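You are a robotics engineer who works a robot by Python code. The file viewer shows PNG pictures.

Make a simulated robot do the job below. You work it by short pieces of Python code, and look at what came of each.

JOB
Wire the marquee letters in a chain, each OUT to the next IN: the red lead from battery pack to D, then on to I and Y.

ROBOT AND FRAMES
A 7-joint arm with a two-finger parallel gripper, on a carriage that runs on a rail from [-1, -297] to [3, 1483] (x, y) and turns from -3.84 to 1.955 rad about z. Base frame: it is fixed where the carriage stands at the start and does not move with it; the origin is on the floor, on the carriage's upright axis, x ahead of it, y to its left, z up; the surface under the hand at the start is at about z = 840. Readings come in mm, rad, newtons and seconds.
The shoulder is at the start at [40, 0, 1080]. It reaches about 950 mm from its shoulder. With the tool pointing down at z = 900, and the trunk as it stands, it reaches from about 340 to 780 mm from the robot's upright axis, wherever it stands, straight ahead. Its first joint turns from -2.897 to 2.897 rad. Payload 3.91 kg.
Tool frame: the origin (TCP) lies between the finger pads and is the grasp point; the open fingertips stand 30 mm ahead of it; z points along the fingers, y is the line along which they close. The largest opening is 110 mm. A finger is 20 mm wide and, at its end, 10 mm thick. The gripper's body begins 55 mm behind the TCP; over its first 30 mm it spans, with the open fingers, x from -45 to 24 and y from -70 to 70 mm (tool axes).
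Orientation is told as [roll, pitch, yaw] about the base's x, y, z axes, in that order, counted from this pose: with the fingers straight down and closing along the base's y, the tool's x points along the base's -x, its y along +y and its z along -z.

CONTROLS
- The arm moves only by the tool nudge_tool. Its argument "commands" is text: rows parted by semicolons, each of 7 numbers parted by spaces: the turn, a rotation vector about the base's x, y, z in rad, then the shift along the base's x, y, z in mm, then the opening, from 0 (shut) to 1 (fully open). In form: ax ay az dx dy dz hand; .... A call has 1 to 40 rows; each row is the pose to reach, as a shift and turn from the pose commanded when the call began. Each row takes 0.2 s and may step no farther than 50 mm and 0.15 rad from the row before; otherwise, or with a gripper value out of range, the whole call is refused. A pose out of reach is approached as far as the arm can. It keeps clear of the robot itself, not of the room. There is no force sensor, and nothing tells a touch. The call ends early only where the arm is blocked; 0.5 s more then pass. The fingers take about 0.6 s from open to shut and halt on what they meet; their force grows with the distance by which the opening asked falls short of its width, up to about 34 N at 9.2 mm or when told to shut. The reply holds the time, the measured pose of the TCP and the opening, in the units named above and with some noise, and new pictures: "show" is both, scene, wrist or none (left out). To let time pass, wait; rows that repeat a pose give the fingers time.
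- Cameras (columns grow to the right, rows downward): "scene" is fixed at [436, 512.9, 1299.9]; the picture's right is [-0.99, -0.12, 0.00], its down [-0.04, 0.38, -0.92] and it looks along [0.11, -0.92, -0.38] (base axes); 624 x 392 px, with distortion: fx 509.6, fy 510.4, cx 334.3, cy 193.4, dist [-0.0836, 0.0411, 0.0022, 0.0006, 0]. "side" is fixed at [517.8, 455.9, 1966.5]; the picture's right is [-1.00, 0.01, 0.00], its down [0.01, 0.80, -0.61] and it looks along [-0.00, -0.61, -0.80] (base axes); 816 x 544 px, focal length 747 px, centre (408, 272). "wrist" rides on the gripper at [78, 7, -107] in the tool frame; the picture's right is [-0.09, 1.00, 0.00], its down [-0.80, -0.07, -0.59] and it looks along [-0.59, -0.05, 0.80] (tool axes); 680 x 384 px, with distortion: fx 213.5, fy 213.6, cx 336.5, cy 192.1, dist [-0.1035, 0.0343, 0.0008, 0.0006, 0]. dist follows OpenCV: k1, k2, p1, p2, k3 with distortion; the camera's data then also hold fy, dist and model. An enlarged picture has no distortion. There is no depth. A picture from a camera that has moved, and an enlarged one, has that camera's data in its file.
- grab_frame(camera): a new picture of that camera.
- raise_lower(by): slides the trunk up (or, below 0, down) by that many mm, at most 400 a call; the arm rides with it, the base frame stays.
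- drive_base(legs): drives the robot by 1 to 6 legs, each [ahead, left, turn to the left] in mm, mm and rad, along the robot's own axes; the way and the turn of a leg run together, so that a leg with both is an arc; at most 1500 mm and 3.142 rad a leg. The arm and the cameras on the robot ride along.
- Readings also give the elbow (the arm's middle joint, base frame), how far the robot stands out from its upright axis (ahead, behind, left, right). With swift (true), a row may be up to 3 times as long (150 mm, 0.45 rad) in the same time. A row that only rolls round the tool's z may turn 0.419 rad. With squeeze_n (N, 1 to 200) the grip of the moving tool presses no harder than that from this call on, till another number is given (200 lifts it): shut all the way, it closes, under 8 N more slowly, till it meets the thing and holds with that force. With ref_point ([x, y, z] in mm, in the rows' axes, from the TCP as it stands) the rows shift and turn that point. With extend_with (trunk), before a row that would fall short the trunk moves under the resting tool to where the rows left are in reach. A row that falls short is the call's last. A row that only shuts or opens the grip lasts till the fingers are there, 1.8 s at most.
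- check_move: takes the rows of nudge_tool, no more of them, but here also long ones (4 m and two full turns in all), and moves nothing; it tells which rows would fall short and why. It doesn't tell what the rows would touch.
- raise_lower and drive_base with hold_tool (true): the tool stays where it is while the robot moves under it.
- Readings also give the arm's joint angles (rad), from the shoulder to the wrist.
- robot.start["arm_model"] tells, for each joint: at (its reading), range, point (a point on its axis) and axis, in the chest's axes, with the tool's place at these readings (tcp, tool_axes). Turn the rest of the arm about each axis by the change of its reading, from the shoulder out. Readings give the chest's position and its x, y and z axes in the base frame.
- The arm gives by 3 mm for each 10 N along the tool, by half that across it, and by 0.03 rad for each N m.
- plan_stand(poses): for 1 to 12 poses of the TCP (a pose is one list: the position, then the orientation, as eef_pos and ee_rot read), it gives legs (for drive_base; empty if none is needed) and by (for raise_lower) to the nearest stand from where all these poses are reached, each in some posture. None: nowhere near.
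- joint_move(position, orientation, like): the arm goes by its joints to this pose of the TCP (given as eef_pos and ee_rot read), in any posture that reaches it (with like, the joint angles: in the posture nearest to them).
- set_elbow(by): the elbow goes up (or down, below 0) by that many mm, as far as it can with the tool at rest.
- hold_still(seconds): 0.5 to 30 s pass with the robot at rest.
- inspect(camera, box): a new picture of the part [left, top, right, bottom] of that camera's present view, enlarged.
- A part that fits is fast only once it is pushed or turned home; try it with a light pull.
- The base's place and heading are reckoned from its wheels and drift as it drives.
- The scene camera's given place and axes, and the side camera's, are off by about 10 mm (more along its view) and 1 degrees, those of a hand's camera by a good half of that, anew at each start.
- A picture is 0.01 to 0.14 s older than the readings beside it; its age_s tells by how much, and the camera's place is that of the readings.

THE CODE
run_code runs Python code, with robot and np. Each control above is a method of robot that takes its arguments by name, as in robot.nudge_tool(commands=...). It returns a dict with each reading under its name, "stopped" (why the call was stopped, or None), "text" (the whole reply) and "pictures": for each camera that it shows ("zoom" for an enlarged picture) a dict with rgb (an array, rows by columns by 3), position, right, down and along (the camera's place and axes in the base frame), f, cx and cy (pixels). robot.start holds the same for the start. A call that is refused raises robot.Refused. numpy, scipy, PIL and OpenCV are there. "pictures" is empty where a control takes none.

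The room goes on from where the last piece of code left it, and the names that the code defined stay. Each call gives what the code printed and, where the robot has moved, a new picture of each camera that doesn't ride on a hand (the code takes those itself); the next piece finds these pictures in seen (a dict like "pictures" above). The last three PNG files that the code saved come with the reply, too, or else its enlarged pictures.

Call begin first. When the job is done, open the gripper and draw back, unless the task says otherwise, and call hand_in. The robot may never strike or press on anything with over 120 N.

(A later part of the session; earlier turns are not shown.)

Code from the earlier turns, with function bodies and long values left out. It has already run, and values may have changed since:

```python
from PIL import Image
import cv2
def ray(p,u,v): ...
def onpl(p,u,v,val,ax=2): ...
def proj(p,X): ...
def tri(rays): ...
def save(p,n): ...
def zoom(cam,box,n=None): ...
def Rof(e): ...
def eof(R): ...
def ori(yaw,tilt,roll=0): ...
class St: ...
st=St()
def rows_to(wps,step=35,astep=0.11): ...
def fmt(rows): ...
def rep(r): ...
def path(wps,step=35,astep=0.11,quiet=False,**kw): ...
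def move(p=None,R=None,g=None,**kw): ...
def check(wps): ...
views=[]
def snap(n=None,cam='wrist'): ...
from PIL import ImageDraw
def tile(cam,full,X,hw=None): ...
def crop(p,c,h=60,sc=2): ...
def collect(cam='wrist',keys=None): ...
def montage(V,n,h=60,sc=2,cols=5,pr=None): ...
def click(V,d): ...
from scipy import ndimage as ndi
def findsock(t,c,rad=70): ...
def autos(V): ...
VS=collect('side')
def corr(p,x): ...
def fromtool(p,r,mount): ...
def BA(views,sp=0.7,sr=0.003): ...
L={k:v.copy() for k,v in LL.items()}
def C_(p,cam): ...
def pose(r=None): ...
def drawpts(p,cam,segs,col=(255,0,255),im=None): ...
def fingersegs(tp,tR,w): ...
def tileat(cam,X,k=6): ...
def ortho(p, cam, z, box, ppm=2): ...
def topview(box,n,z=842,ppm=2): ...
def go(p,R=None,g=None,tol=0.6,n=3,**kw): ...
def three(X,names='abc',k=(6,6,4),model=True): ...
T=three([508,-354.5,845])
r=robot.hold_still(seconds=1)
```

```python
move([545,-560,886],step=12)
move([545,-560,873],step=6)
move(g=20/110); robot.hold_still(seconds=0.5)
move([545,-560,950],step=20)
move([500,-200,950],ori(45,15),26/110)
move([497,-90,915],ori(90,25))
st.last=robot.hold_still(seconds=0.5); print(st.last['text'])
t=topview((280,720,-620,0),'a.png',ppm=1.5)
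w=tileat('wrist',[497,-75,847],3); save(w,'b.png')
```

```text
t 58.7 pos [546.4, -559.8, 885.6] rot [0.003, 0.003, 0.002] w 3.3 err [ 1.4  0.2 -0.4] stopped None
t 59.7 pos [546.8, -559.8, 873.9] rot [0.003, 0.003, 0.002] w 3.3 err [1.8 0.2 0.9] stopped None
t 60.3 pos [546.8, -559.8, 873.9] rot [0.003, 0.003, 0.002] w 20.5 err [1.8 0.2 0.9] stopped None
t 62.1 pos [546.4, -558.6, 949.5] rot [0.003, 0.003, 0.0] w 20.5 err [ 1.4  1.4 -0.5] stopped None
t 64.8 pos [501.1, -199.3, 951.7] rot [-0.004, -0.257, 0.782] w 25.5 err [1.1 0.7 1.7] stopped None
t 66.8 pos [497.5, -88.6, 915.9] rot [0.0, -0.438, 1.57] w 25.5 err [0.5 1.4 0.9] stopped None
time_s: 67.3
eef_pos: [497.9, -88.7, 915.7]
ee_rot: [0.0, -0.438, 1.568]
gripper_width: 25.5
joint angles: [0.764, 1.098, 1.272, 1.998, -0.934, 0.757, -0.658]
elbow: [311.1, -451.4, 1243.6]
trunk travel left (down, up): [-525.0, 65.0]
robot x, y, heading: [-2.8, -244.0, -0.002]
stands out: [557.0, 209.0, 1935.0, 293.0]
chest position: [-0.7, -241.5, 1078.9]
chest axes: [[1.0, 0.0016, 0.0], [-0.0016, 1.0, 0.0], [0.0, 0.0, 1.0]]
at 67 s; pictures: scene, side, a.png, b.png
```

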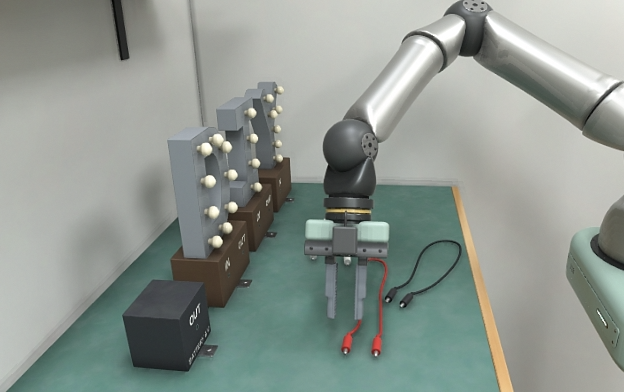

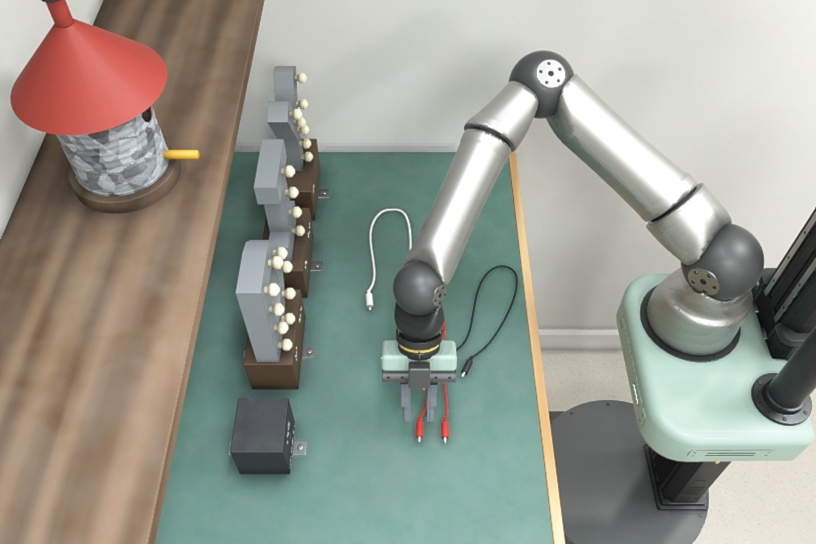

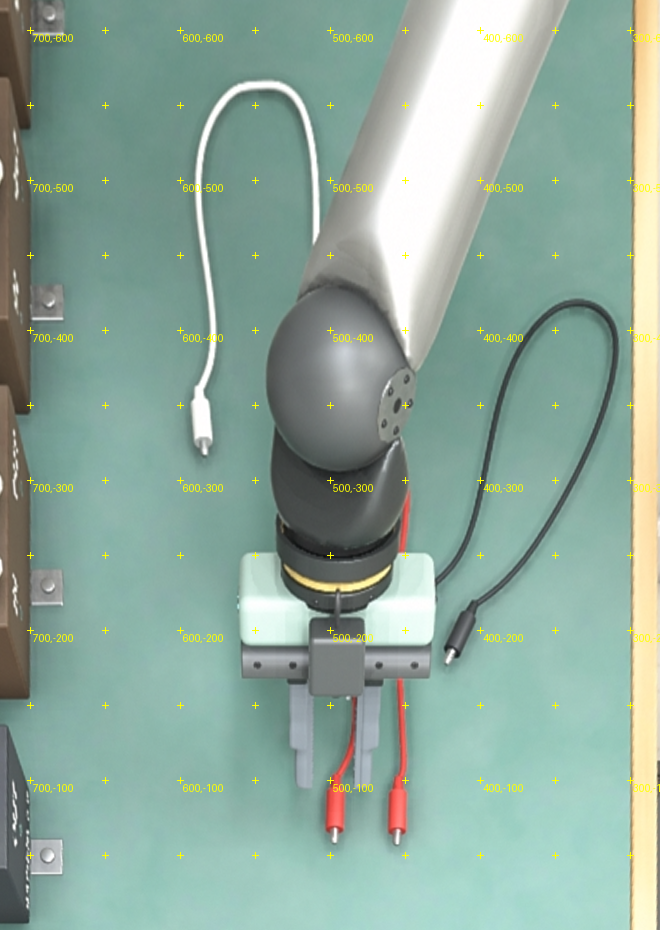

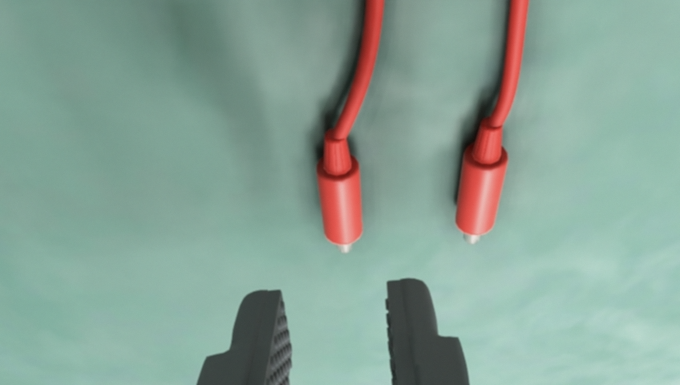

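```python
PL,PR,PIN,PINR=27.0,6.0,10.0,2.75
def basis(a):
    a=np.array(a,float)/np.linalg.norm(a); u=np.cross([0,0,1.],a); u/=np.linalg.norm(u); return a,u,np.cross(a,u)
def circ(c,a,r,n=24):
    a,u,v=basis(a); th=np.linspace(0,2*np.pi,n,endpoint=False); return np.array(c)+r*(np.outer(np.cos(th),u)+np.outer(np.sin(th),v))
def plugpts(F,a):
    a=basis(a)[0]; F=np.array(F,float)
    body=np.vstack([circ(F,a,PR),circ(F-a*PL,a,PR)])
    pin=np.vstack([circ(F,a,PINR)]+[circ(F+a*(PIN-PINR+PINR*np.sin(t)),a,PINR*np.cos(t)) for t in np.linspace(0,1.5,5)])
    return body,pin
def overlay(t,cam,F=None,a=None,socks=(),sc=1,q=None):
    q=q or C_(t,cam); im=Image.fromarray(t['rgb']); 
    if sc!=1: im=im.resize((int(im.width*sc),int(im.height*sc)),Image.BICUBIC)
    d=ImageDraw.Draw(im); f=lambda P:(proj(q,P).T+.5)*sc-.5
    if F is not None:
        for P,col in zip(plugpts(F,a),[(0,255,255),(255,255,0)]):
            h=cv2.convexHull(f(P).astype(np.float32))[:,0]; d.polygon([tuple(x) for x in h.astype(float)],outline=col)
        for c in (np.array(F),np.array(F)-basis(a)[0]*PL):
            for x in f(circ(c,a,PR)): d.point(tuple(x),fill=(0,255,255))
    for k in socks:
        d.polygon([tuple(x) for x in f(circ(L[k],[1,0,0],3.25))],outline=(255,0,255))
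    return im
def pair(t,cam,n,X,h,**kw):
    sc=kw.pop('sc',2); c=(proj(kw.get('q') or C_(t,cam),X)+.5)*sc
    box=(int(c[0]-h*sc),int(c[1]-h*sc),int(c[0]+h*sc),int(c[1]+h*sc))
    A=overlay(t,cam,sc=sc).crop(box);B=overlay(t,cam,sc=sc,**kw).crop(box)
    M=Image.new('RGB',(2*A.width,A.height));M.paste(A,(0,0));M.paste(B,(A.width,0));M.save(n)
def look(F,a,socks=(),X=None,h=(110,90,150)):
    X=np.array(F)-basis(a)[0]*5 if X is None else X; T={}
    for cam,n,hh in zip(('scene','side','wrist'),'abc',h):
        t=tileat(cam,X); T[cam]=t; pair(t,cam,n+'.png',X,hh,F=F,a=a,socks=socks,sc=300/hh)
    return T
TILT=25
def gripat(F,yaw,back=24,zc=841.0):
    R=ori(yaw,TILT); a=np.array([np.cos(np.radians(yaw)),np.sin(np.radians(yaw)),0])
    c=np.array(F,float)-a*back; c[2]=zc
    return c-R@[10,0,30],R,a
F=np.array([497.05,-64.7,847]); P,R,a=gripat(F,88.5); print(P)
go(P+[0,0,14],R,step=12)
T=look(F,a)
```

```text
[496.33 -92.31 872.42]
t 70.8 pos [496.3, -91.1, 884.0] rot [0.0, -0.438, 1.547] w 25.5 err [ 2.02  0.42 -0.25] stopped None
at 71 s; pictures: scene, side, a.png, b.png, c.png
```

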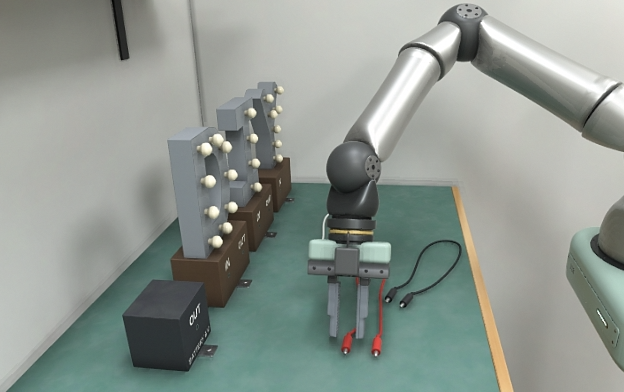

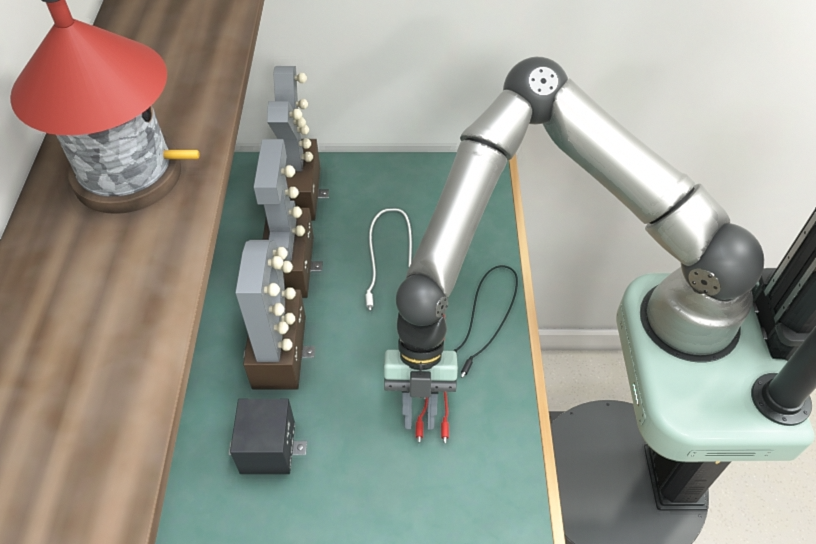

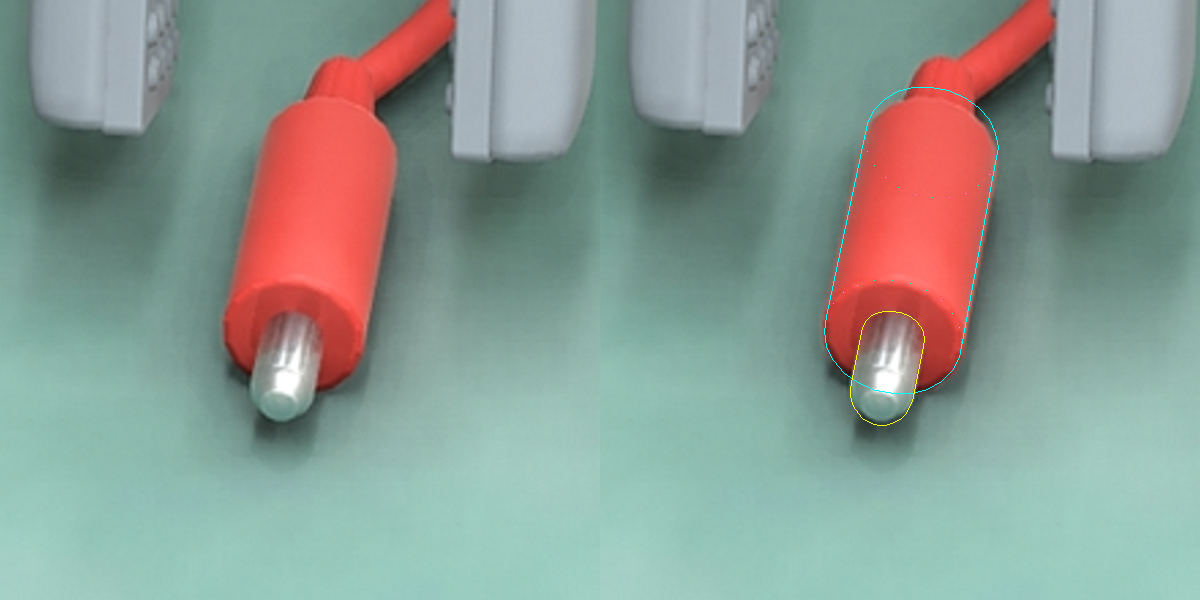

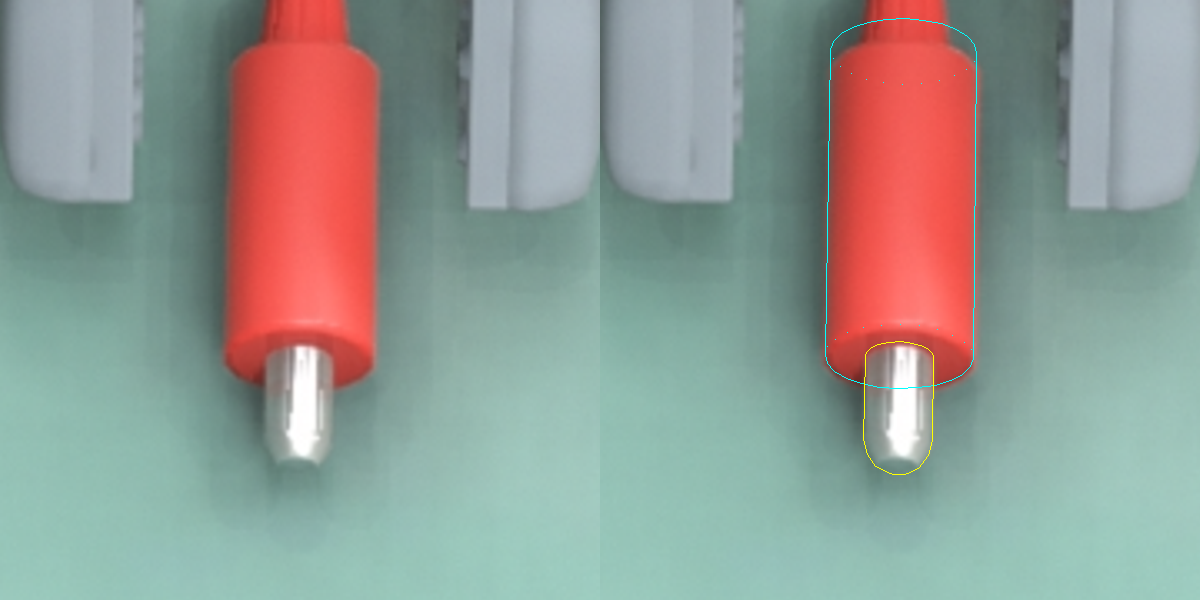

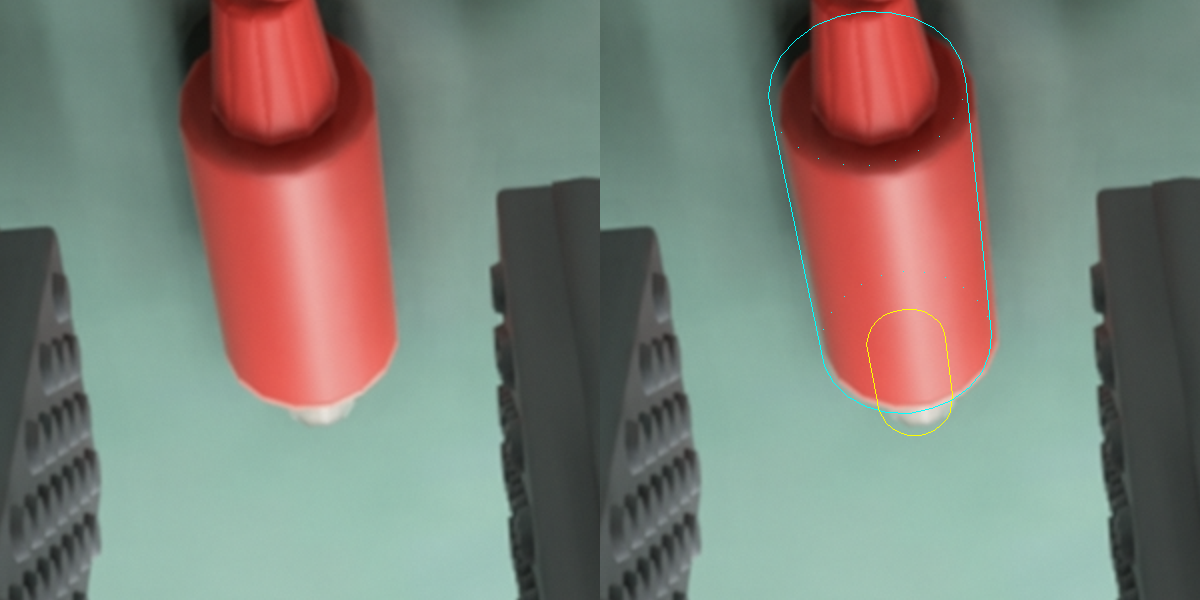

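```python
PL,PIN=26.0,9.6
ms=[];Ms=[]
for v in views:
    if v['cam']=='wrist':
        Rr=Rof(v['r']['ee_rot']);f=v['full']; ms.append(Rr.T@(f['position']-v['r']['eef_pos'])); Ms.append(Rr.T@np.array([f['right'],f['down'],f['along']]).T)
mnt=np.mean(ms,0); U,_,Vt=np.linalg.svd(np.mean(Ms,0)); Mnt=U@Vt; print(mnt,Mnt)
mnt=np.clip(mnt,[77.5,6.5,-107.5],[78.5,7.5,-106.5])
def toolof(p):
    Rc=np.array([p['right'],p['down'],p['along']]).T; tR=Rc@Mnt.T; return np.array(p['position'])-tR@mnt,tR
def status():
    p=snap(); tp,tR=toolof(p); print('cam-tool',tp,np.degrees(eof(tR)),' cmd',st.p,np.degrees(eof(st.R))); return tp,tR
status()
move(P+[0,0,5],step=5); robot.hold_still(seconds=0.5); status()
move(P,step=3); st.last=robot.hold_still(seconds=0.5); status()
T=look(F,a,h=(130,110,180))
```

```text
[  77.23    6.91 -106.72] [[-0.09 -0.8  -0.59]
 [ 1.   -0.07 -0.05]
 [-0.   -0.59  0.8 ]]
cam-tool [496.53 -91.88 884.08] [  0.03 -25.17  88.57]  cmd [494.28 -91.52 884.25] [ -0.  -25.   88.5]
t 71.5 pos [497.2, -90.6, 876.9] rot [0.002, -0.438, 1.547] w 25.5 err [ 0.87  1.71 -0.52] stopped None
cam-tool [499.18 -90.79 878.84] [ -0.04 -25.15  88.66]  cmd [496.33 -92.31 877.42] [ -0.  -25.   88.5]
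t 72.7 pos [497.4, -91.1, 872.6] rot [0.002, -0.438, 1.547] w 25.5 err [1.07 1.21 0.18] stopped None
cam-tool [498.23 -91.72 873.3 ] [ -0.05 -25.13  88.64]  cmd [496.33 -92.31 872.42] [ -0.  -25.   88.5]
at 73 s; pictures: scene, side, a.png, b.png, c.png
```

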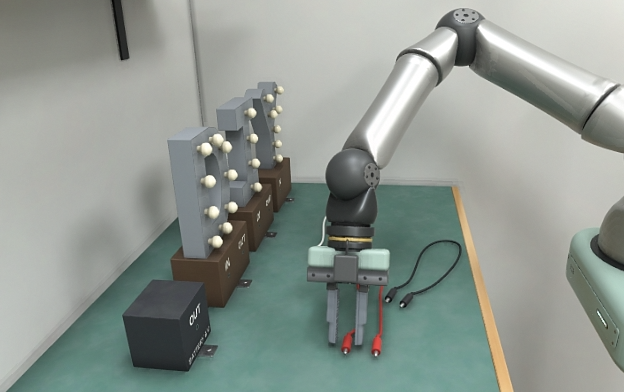

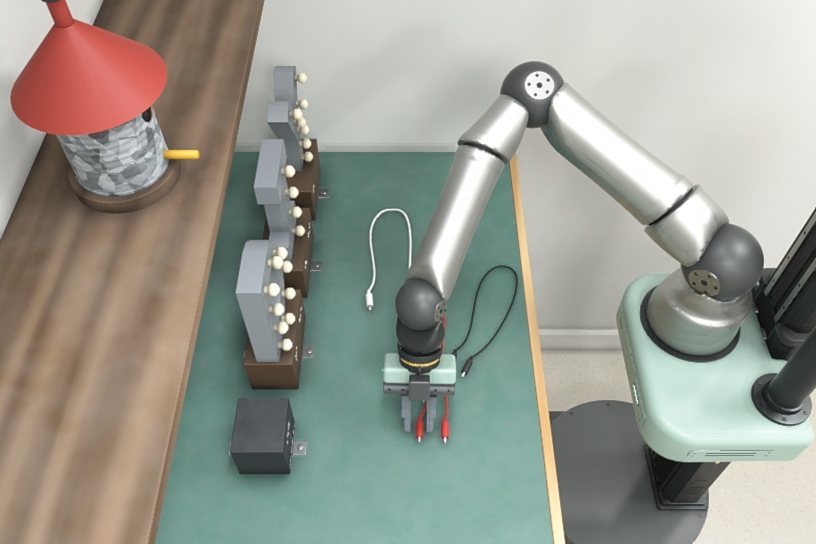

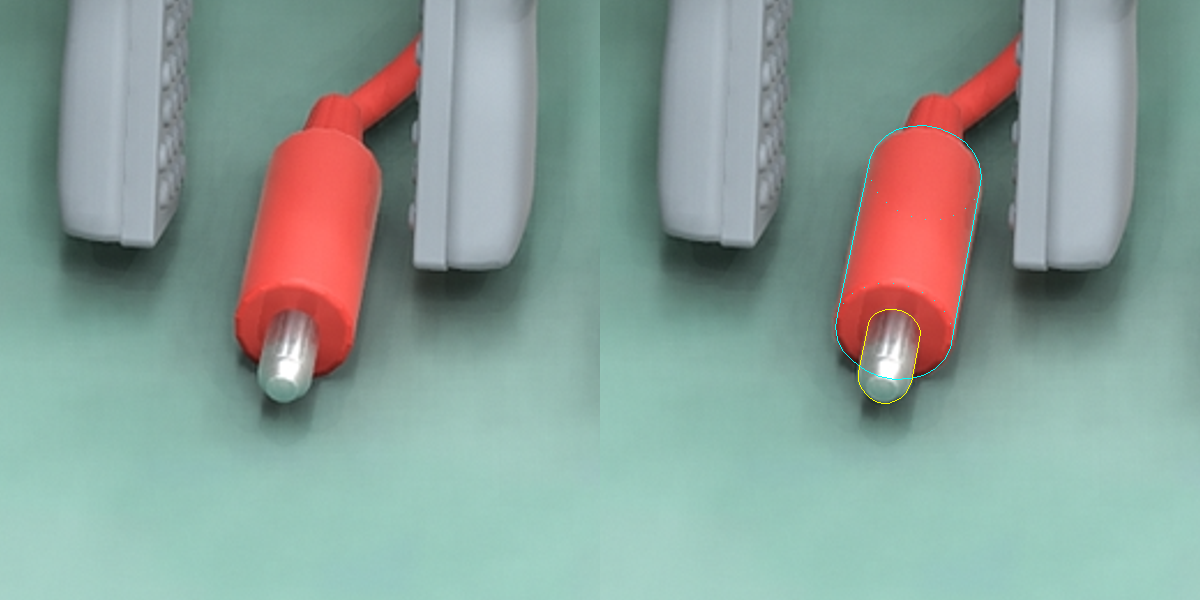

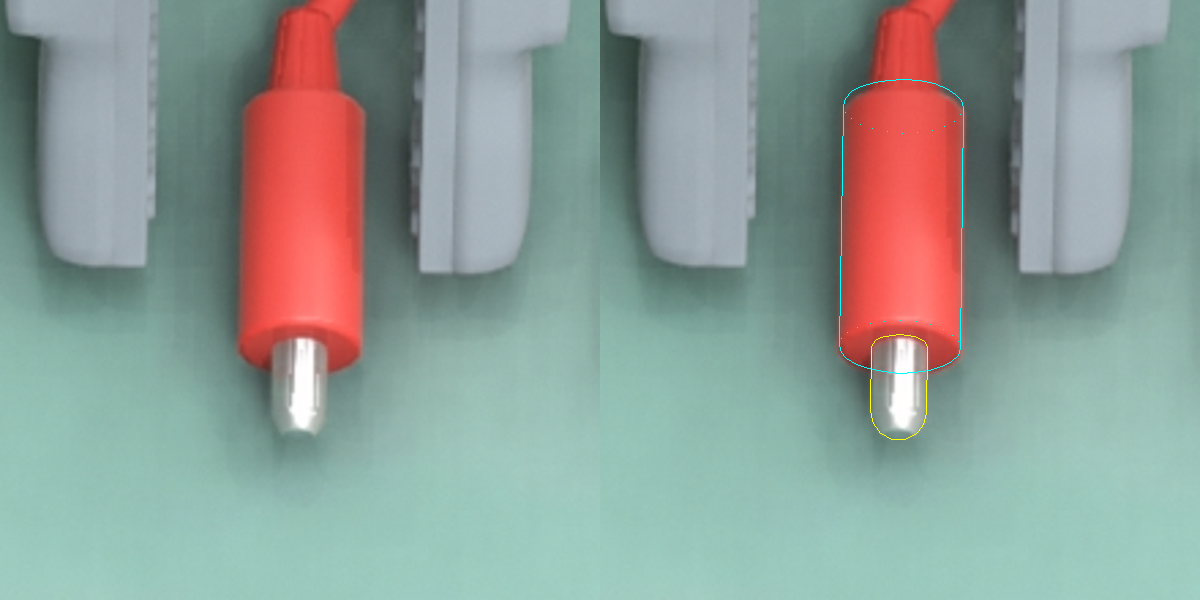

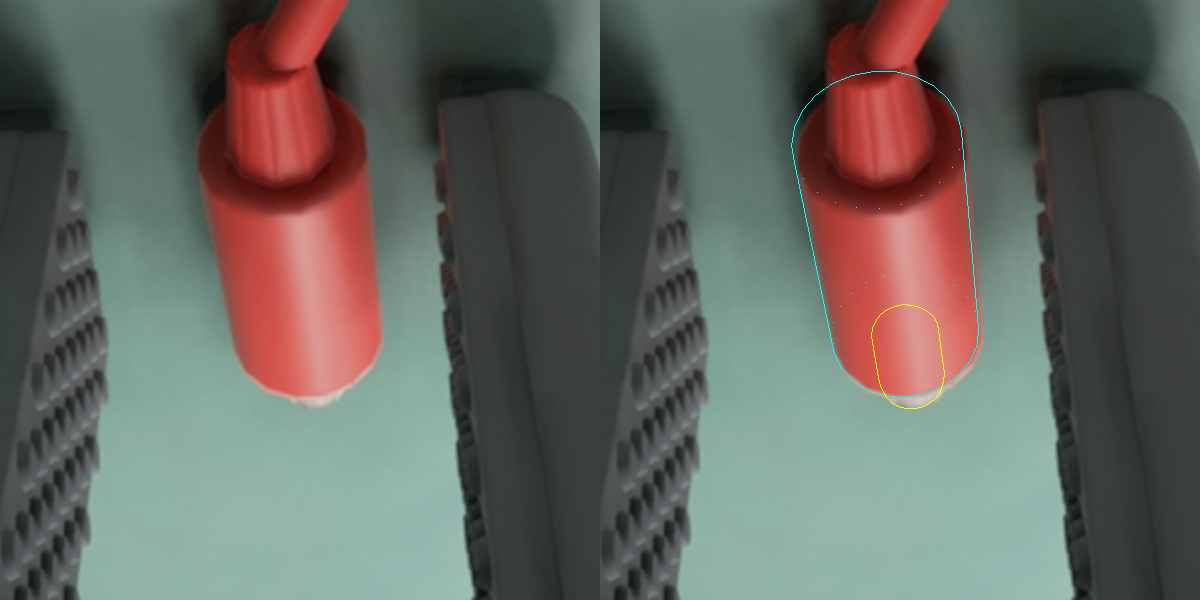

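```python
def uncrop(t,cam,X,h,x,y):
    sc=300/h; c=(proj(C_(t,cam),X)+.5)*sc; x0,y0=int(c[0]-h*sc),int(c[1]-h*sc)
    return (x0+x+.5)/sc-.5,(y0+y+.5)/sc-.5
X=F-a*5
tp,tR=toolof(T['wrist'])
print(tri([ray(C_(T['scene'],'scene'),*uncrop(T['scene'],'scene',X,130,415,269)),ray(C_(T['side'],'side'),*uncrop(T['side'],'side',X,110,420,273))]),tp+tR@[-10,13.5,30])
def trim(p,R=None,tol=0.35,n=4,quiet=False,**kw):
    p=np.array(p,float)
    for i in range(n):
        st.last=robot.hold_still(seconds=0.5); tp,tR=toolof(snap()); e=p-tp
        if np.linalg.norm(e)<tol or i==n-1: break
        assert np.linalg.norm(e)<8, e
        move(st.p+e,quiet=True,**kw)
    if not quiet: print('trim',i,tp,np.degrees(eof(tR)),'res',e)
    return tp,tR
trim(P)
move(g=0.0,squeeze_n=200); st.last=robot.hold_still(seconds=1); print(st.last['gripper_width'])
tp,tR=status()
Ft=tR.T@(F-tp); Ft[1]=0; at=np.array([-np.cos(np.radians(TILT)),0,np.sin(np.radians(TILT))]); print(Ft,tR.T@a,at)
move(st.p+[0,0,40],step=8); st.last=robot.hold_still(seconds=0.5); tp,tR=status()
T=look(tp+tR@Ft,tR@at,h=(130,110,180))
```

```text
(array([485.11, -70.77, 850.94]), array([0.01, 0.01])) [485.28 -69.6  850.38]
trim 3 [495.82 -91.4  873.03] [ -0.08 -25.14  88.62] res [ 0.5  -0.9  -0.61]
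t 77.3 pos [495.9, -91.9, 872.0] rot [0.0, -0.438, 1.547] w 10.6 err [ 1.88 -0.25 -0.67] stopped None
10.6
cam-tool [495.84 -91.39 873.06] [ -0.08 -25.16  88.62]  cmd [494.02 -91.65 872.67] [ -0.  -25.   88.5]
[-13.1    0.    34.94] [-0.91 -0.    0.43] [-0.91  0.    0.42]
t 79.8 pos [495.5, -92.5, 912.4] rot [0.002, -0.438, 1.547] w 10.6 err [ 1.48 -0.85 -0.27] stopped None
cam-tool [496.34 -91.62 913.69] [  0.01 -25.22  88.54]  cmd [494.02 -91.65 912.67] [ -0.  -25.   88.5]
at 80 s; pictures: scene, side, a.png, b.png, c.png
```

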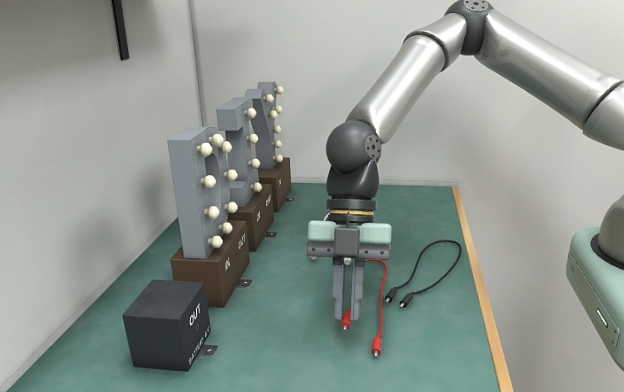

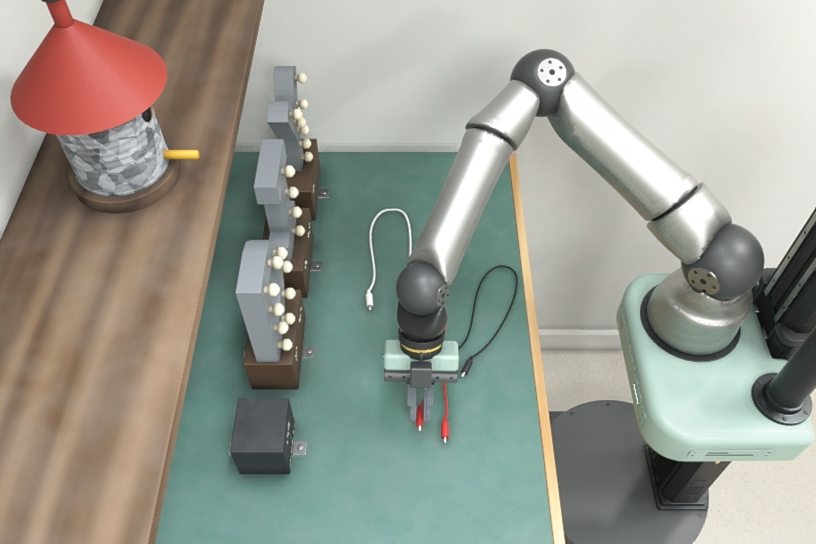

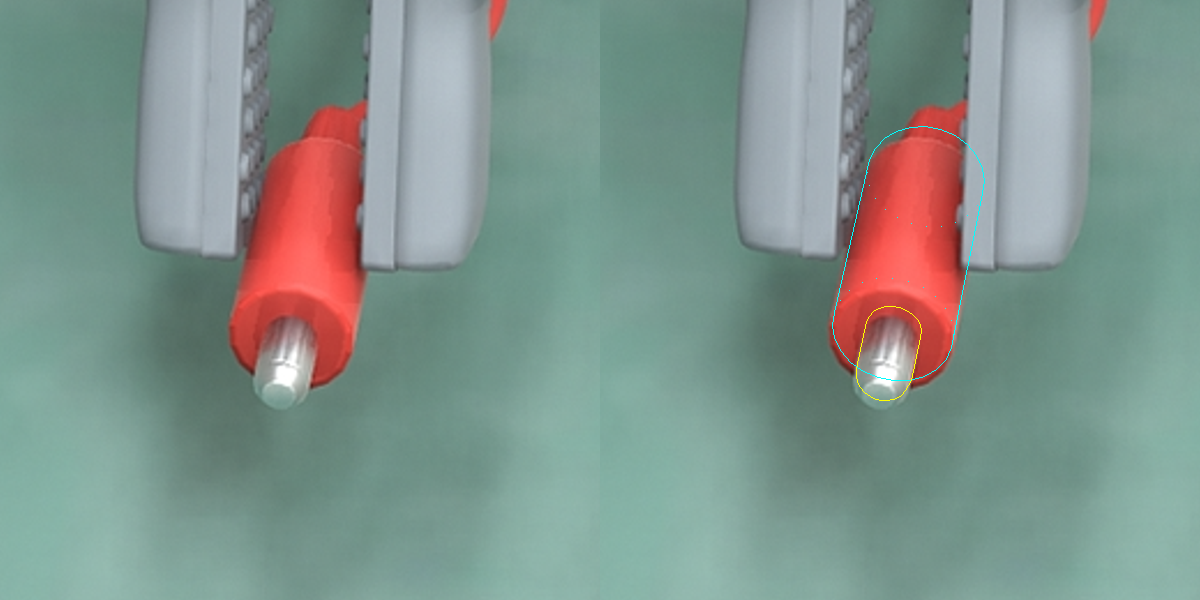

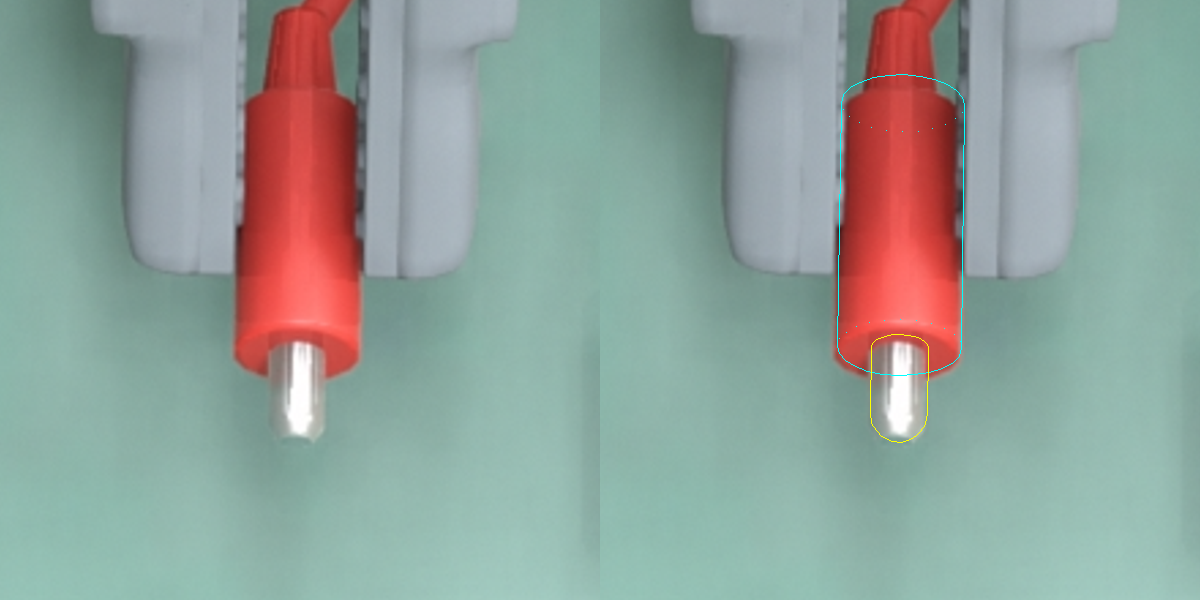

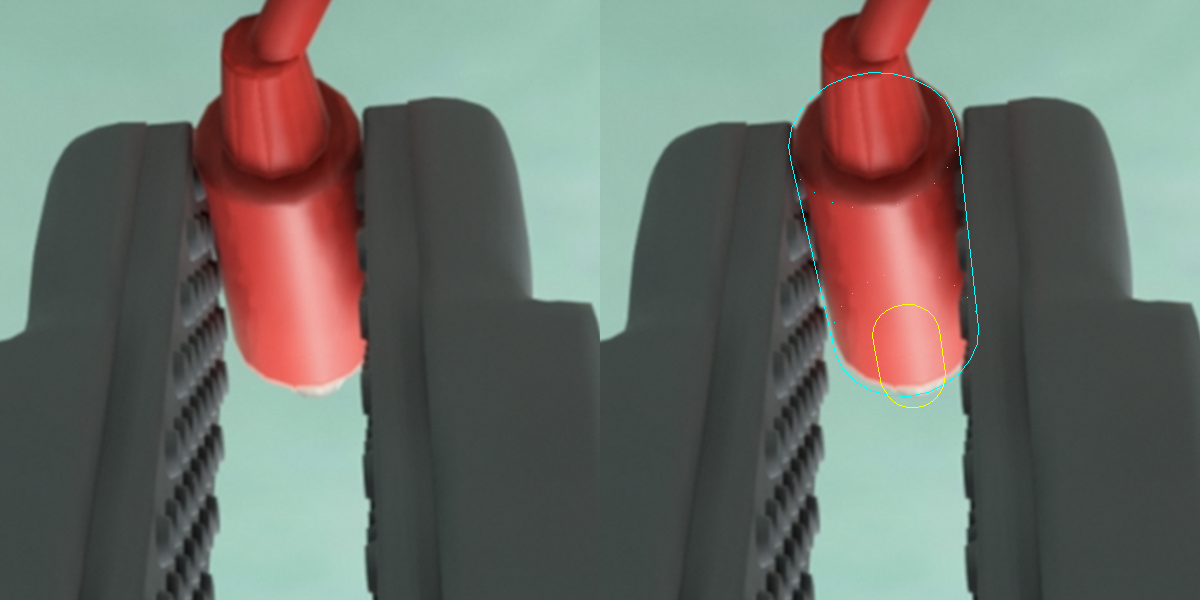

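```python
Ft=Ft+tR.T@np.array([0.1,0.1,-0.75]); print(Ft)
RI=ori(0,TILT)
def tcp_for(Fw,R=RI): return np.array(Fw,float)-R@Ft
path([([560,-70,915],ori(45,TILT),0),(tcp_for(L['B']+[-45,0,0]),RI,0)],step=20,astep=0.08)
move(tcp_for(L['B']+[-20,0,0]),step=8)
tp,tR=trim(tcp_for(L['B']+[-20,0,0]))
T=look(tp+tR@Ft,tR@at,socks=['B'],X=L['B']+[-18,0,0],h=(130,130,150))
```

```text
[-12.88  -0.1   35.66]
t 84.6 pos [630.1, -48.1, 908.1] rot [0.002, -0.434, -0.005] w 10.6 err [2.11 0.56 0.76] stopped None
t 85.9 pos [654.2, -48.3, 907.7] rot [0.004, -0.436, -0.003] w 10.6 err [1.21 0.36 0.36] stopped None
trim 3 [653.64 -47.22 907.34] [  0.2  -24.92  -0.18] res [-0.65 -1.43  0.  ]
at 90 s; pictures: scene, side, a.png, b.png, c.png
```

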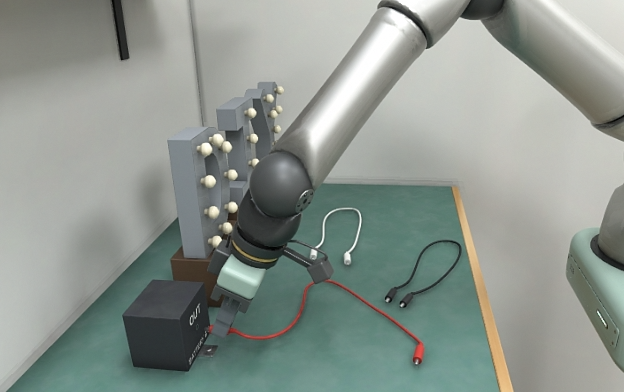

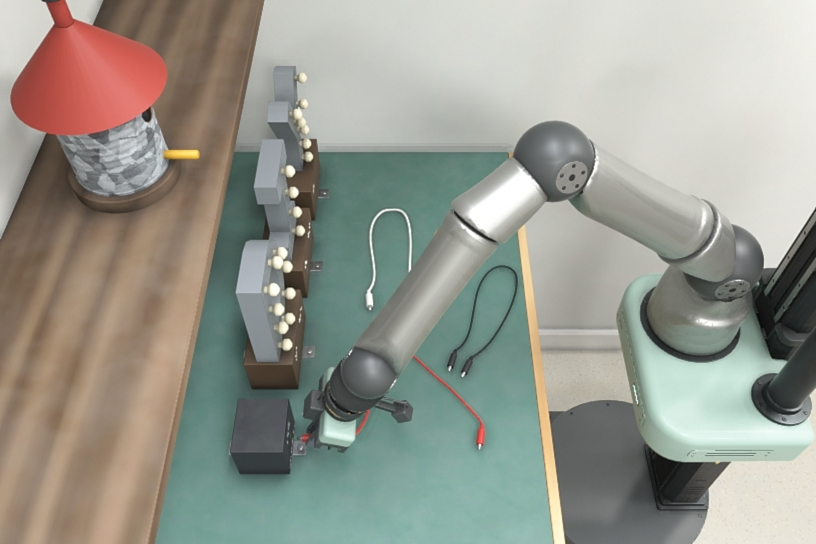

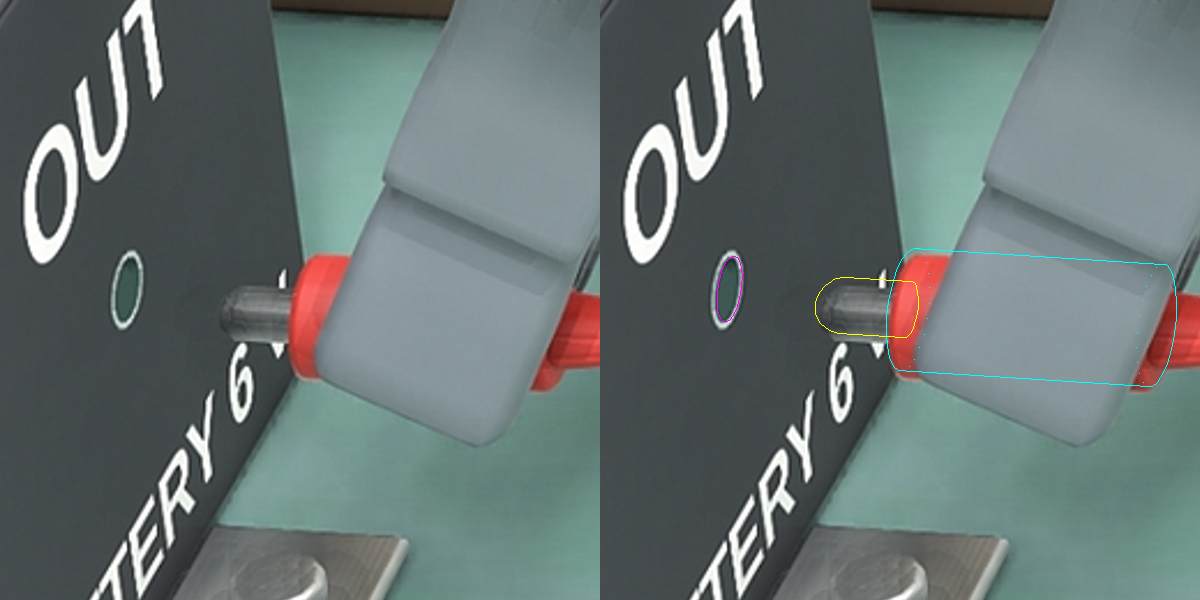

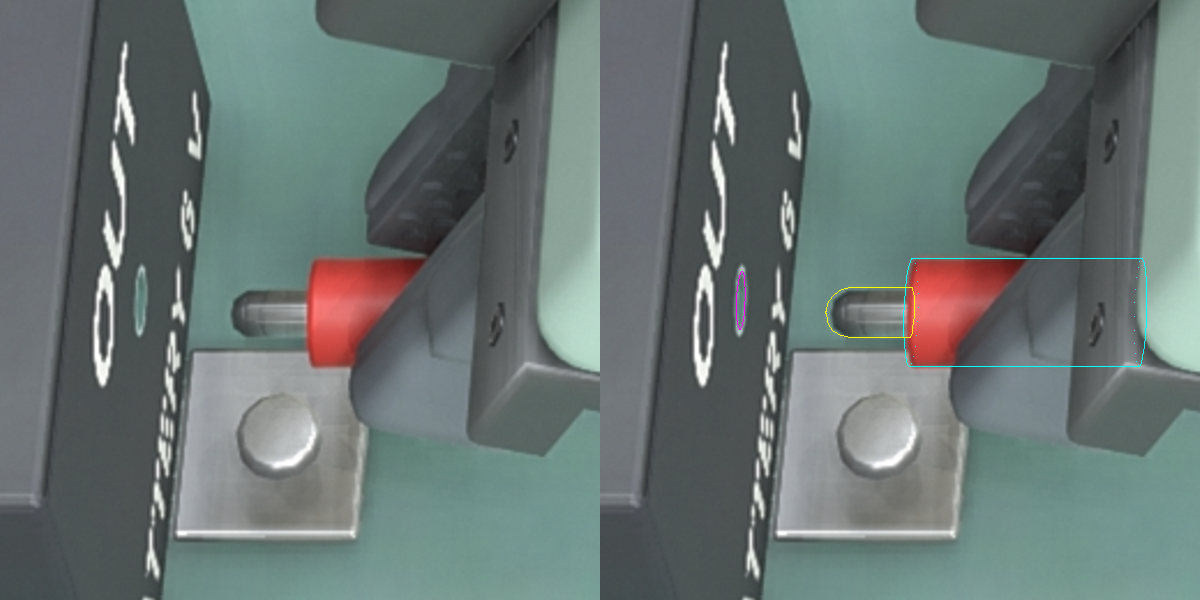

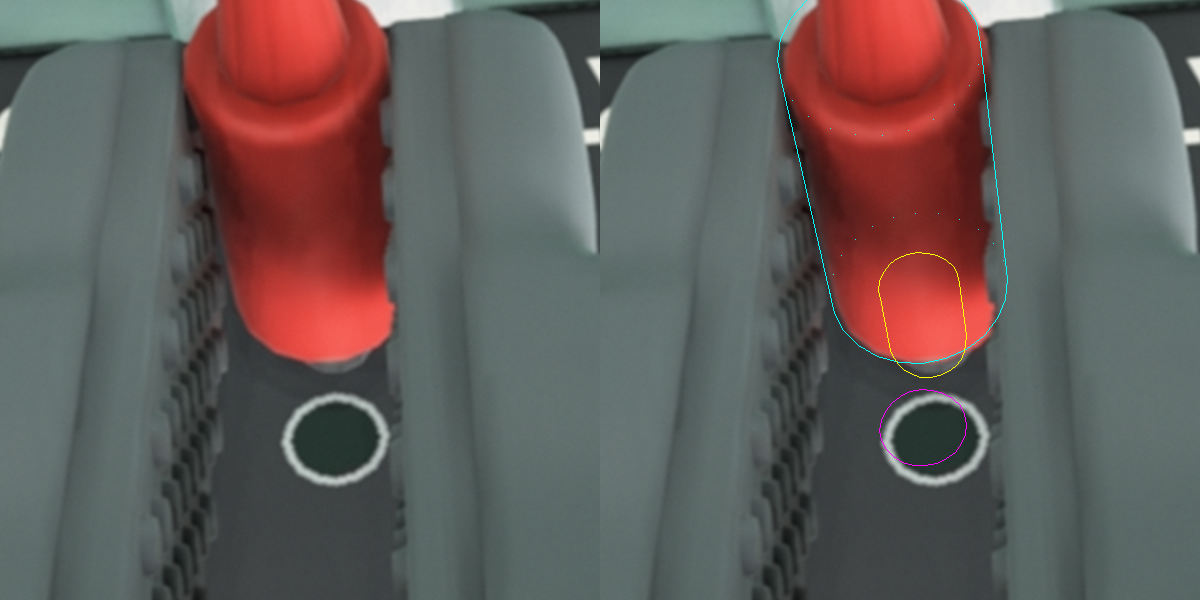

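```python
Ft=Ft+np.array([0,0.35,0])
def sockerr(k):
    t=tileat('wrist',L[k]); q=C_(t,'wrist'); tp,tR=toolof(t)
    c=findring(t,q,k)
    S=onpl(q,c[0],c[1],L[k][0],0); tip=tp+tR@(Ft+at*PIN)
    return S-tip,t,c
def findring(t,q,k):
    # match the light ring (may be partly hidden)
    g=t['rgb'].astype(float).min(2); th=np.linspace(0,2*np.pi,48,endpoint=False)
    def pts(r): return proj(q,L[k]+np.stack([0*th,r*np.cos(th),r*np.sin(th)],1)).T
    pr,pi,po=pts(3.7),pts(2.9),pts(4.6); c0=proj(q,L[k])
    def sc(d):
        f=lambda P: ndi.map_coordinates(g,[P[:,1][None]+d[:,1:2],P[:,0][None]+d[:,0:1]],order=1,mode='nearest')
        r_=f(pr); return np.clip(np.minimum(r_-f(pi),r_-f(po)),0,None).mean(1)
    d=np.array([(x,y) for x in np.arange(-30,30.1,1) for y in np.arange(-30,30.1,1)]); b=d[sc(d).argmax()]
    d=b+np.array([(x,y) for x in np.arange(-1.5,1.6,.25) for y in np.arange(-1.5,1.6,.25)]); s_=sc(d); b=d[s_.argmax()]
    return np.array([*(c0+b),s_.max()])
def servo(k,gap,tol=0.35,n=6,gain=0.8):
    for i in range(n):
        st.last=robot.hold_still(seconds=0.5)
        e,t,c=sockerr(k); print(i,'socket-tip',e,'score %.0f'%c[2],'cmd',st.p)
        d=e-np.array([gap,0,0])
        if (np.linalg.norm(d[1:])<tol and abs(d[0])<1.2) or i==n-1: break
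        assert np.linalg.norm(d[1:])<5 and c[2]>15
        d[1:]*=gain if i else 1
        if abs(d[0])<1.2: d[0]=0
        move(st.p+d,quiet=True,step=4)
    return e
e=servo('B',7)
tp,tR=status()
T=look(tp+tR@Ft,tR@at,socks=['B'],X=L['B']+[-10,0,0],h=(100,100,110))
```

```text
0 socket-tip [ 9.78 -1.04  1.11] score 97 cmd [651.12 -48.83 905.72]
1 socket-tip [ 8.39 -0.21 -1.04] score 89 cmd [653.9  -49.86 906.83]
2 socket-tip [ 5.17 -0.39  0.79] score 89 cmd [655.29 -50.03 905.99]
3 socket-tip [ 9.06  0.83 -0.32] score 73 cmd [653.46 -50.34 906.63]
4 socket-tip [ 6.24 -0.47  0.29] score 94 cmd [655.52 -49.68 906.37]
5 socket-tip [ 6.24 -0.47  0.24] score 91 cmd [655.52 -50.06 906.6 ]
cam-tool [657.17 -48.59 907.01] [  0.03 -24.94  -0.07]  cmd [655.52 -50.06 906.6 ] [ -0. -25.   0.]
at 95 s; pictures: scene, side, a.png, b.png, c.png
```

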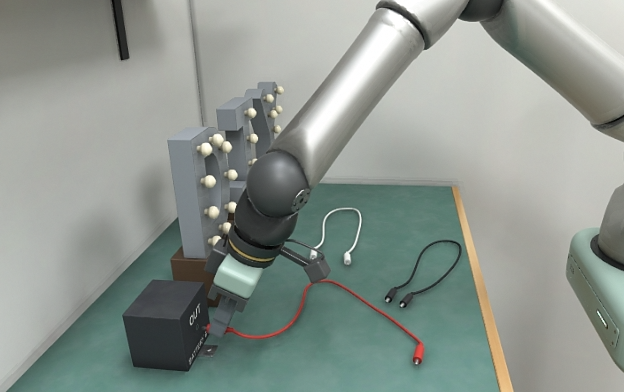

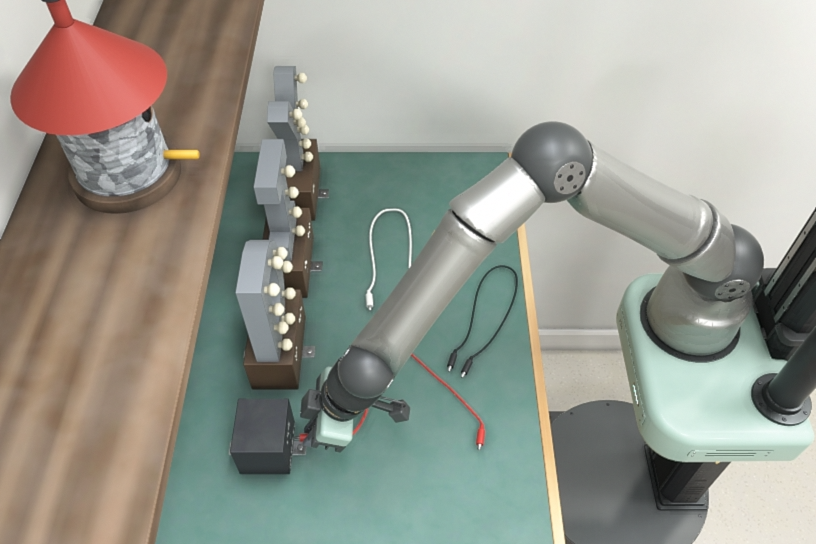

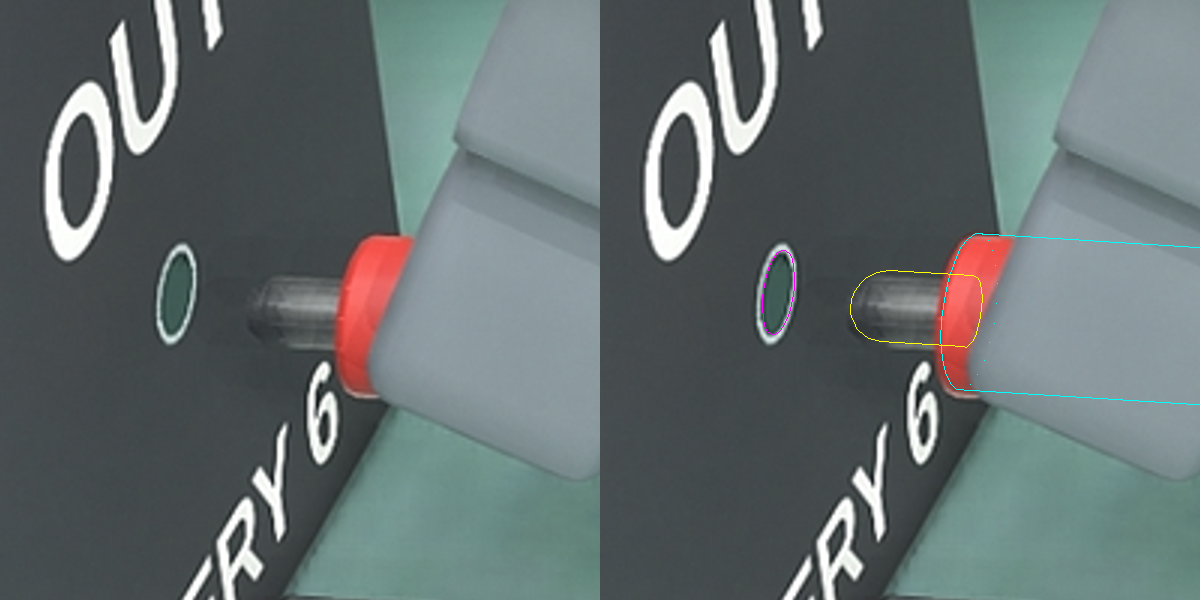

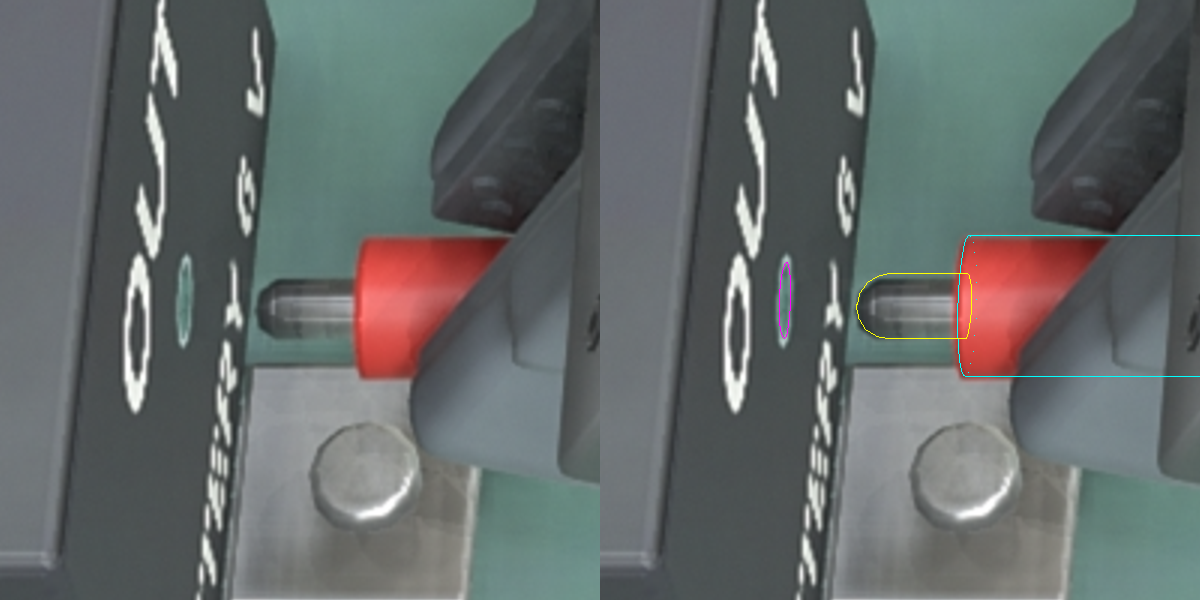

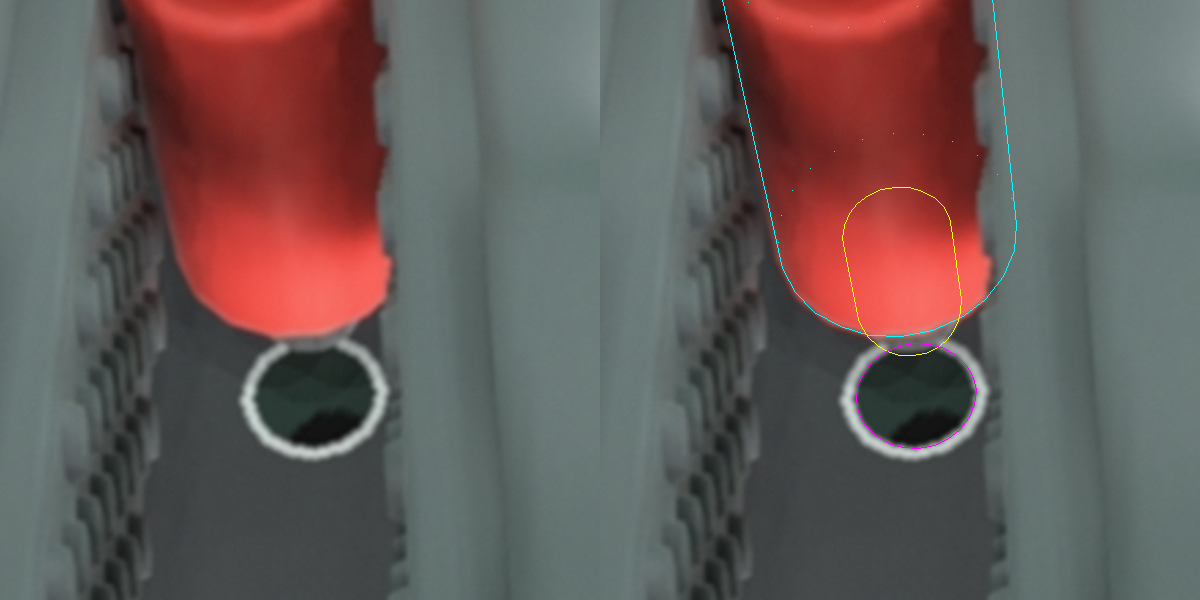

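```python
path([(st.p+[3,-0.45,0.6],RI,0),(st.p+[10,-0.45,0.6],RI,0)],step=1.5)
st.last=robot.hold_still(seconds=0.5); tp,tR=status()
T=look(tp+tR@Ft,tR@at,socks=['B'],X=L['B']+[-10,0,0],h=(100,100,110))
```

```text
t 97.0 pos [666.3, -49.4, 907.3] rot [0.009, -0.432, 0.001] w 10.6 err [0.78 1.11 0.1 ] stopped None
cam-tool [666.79 -49.97 907.93] [  0.29 -24.66   0.05]  cmd [665.52 -50.51 907.2 ] [  0. -25.   0.]
at 98 s; pictures: scene, side, a.png, b.png, c.png
```

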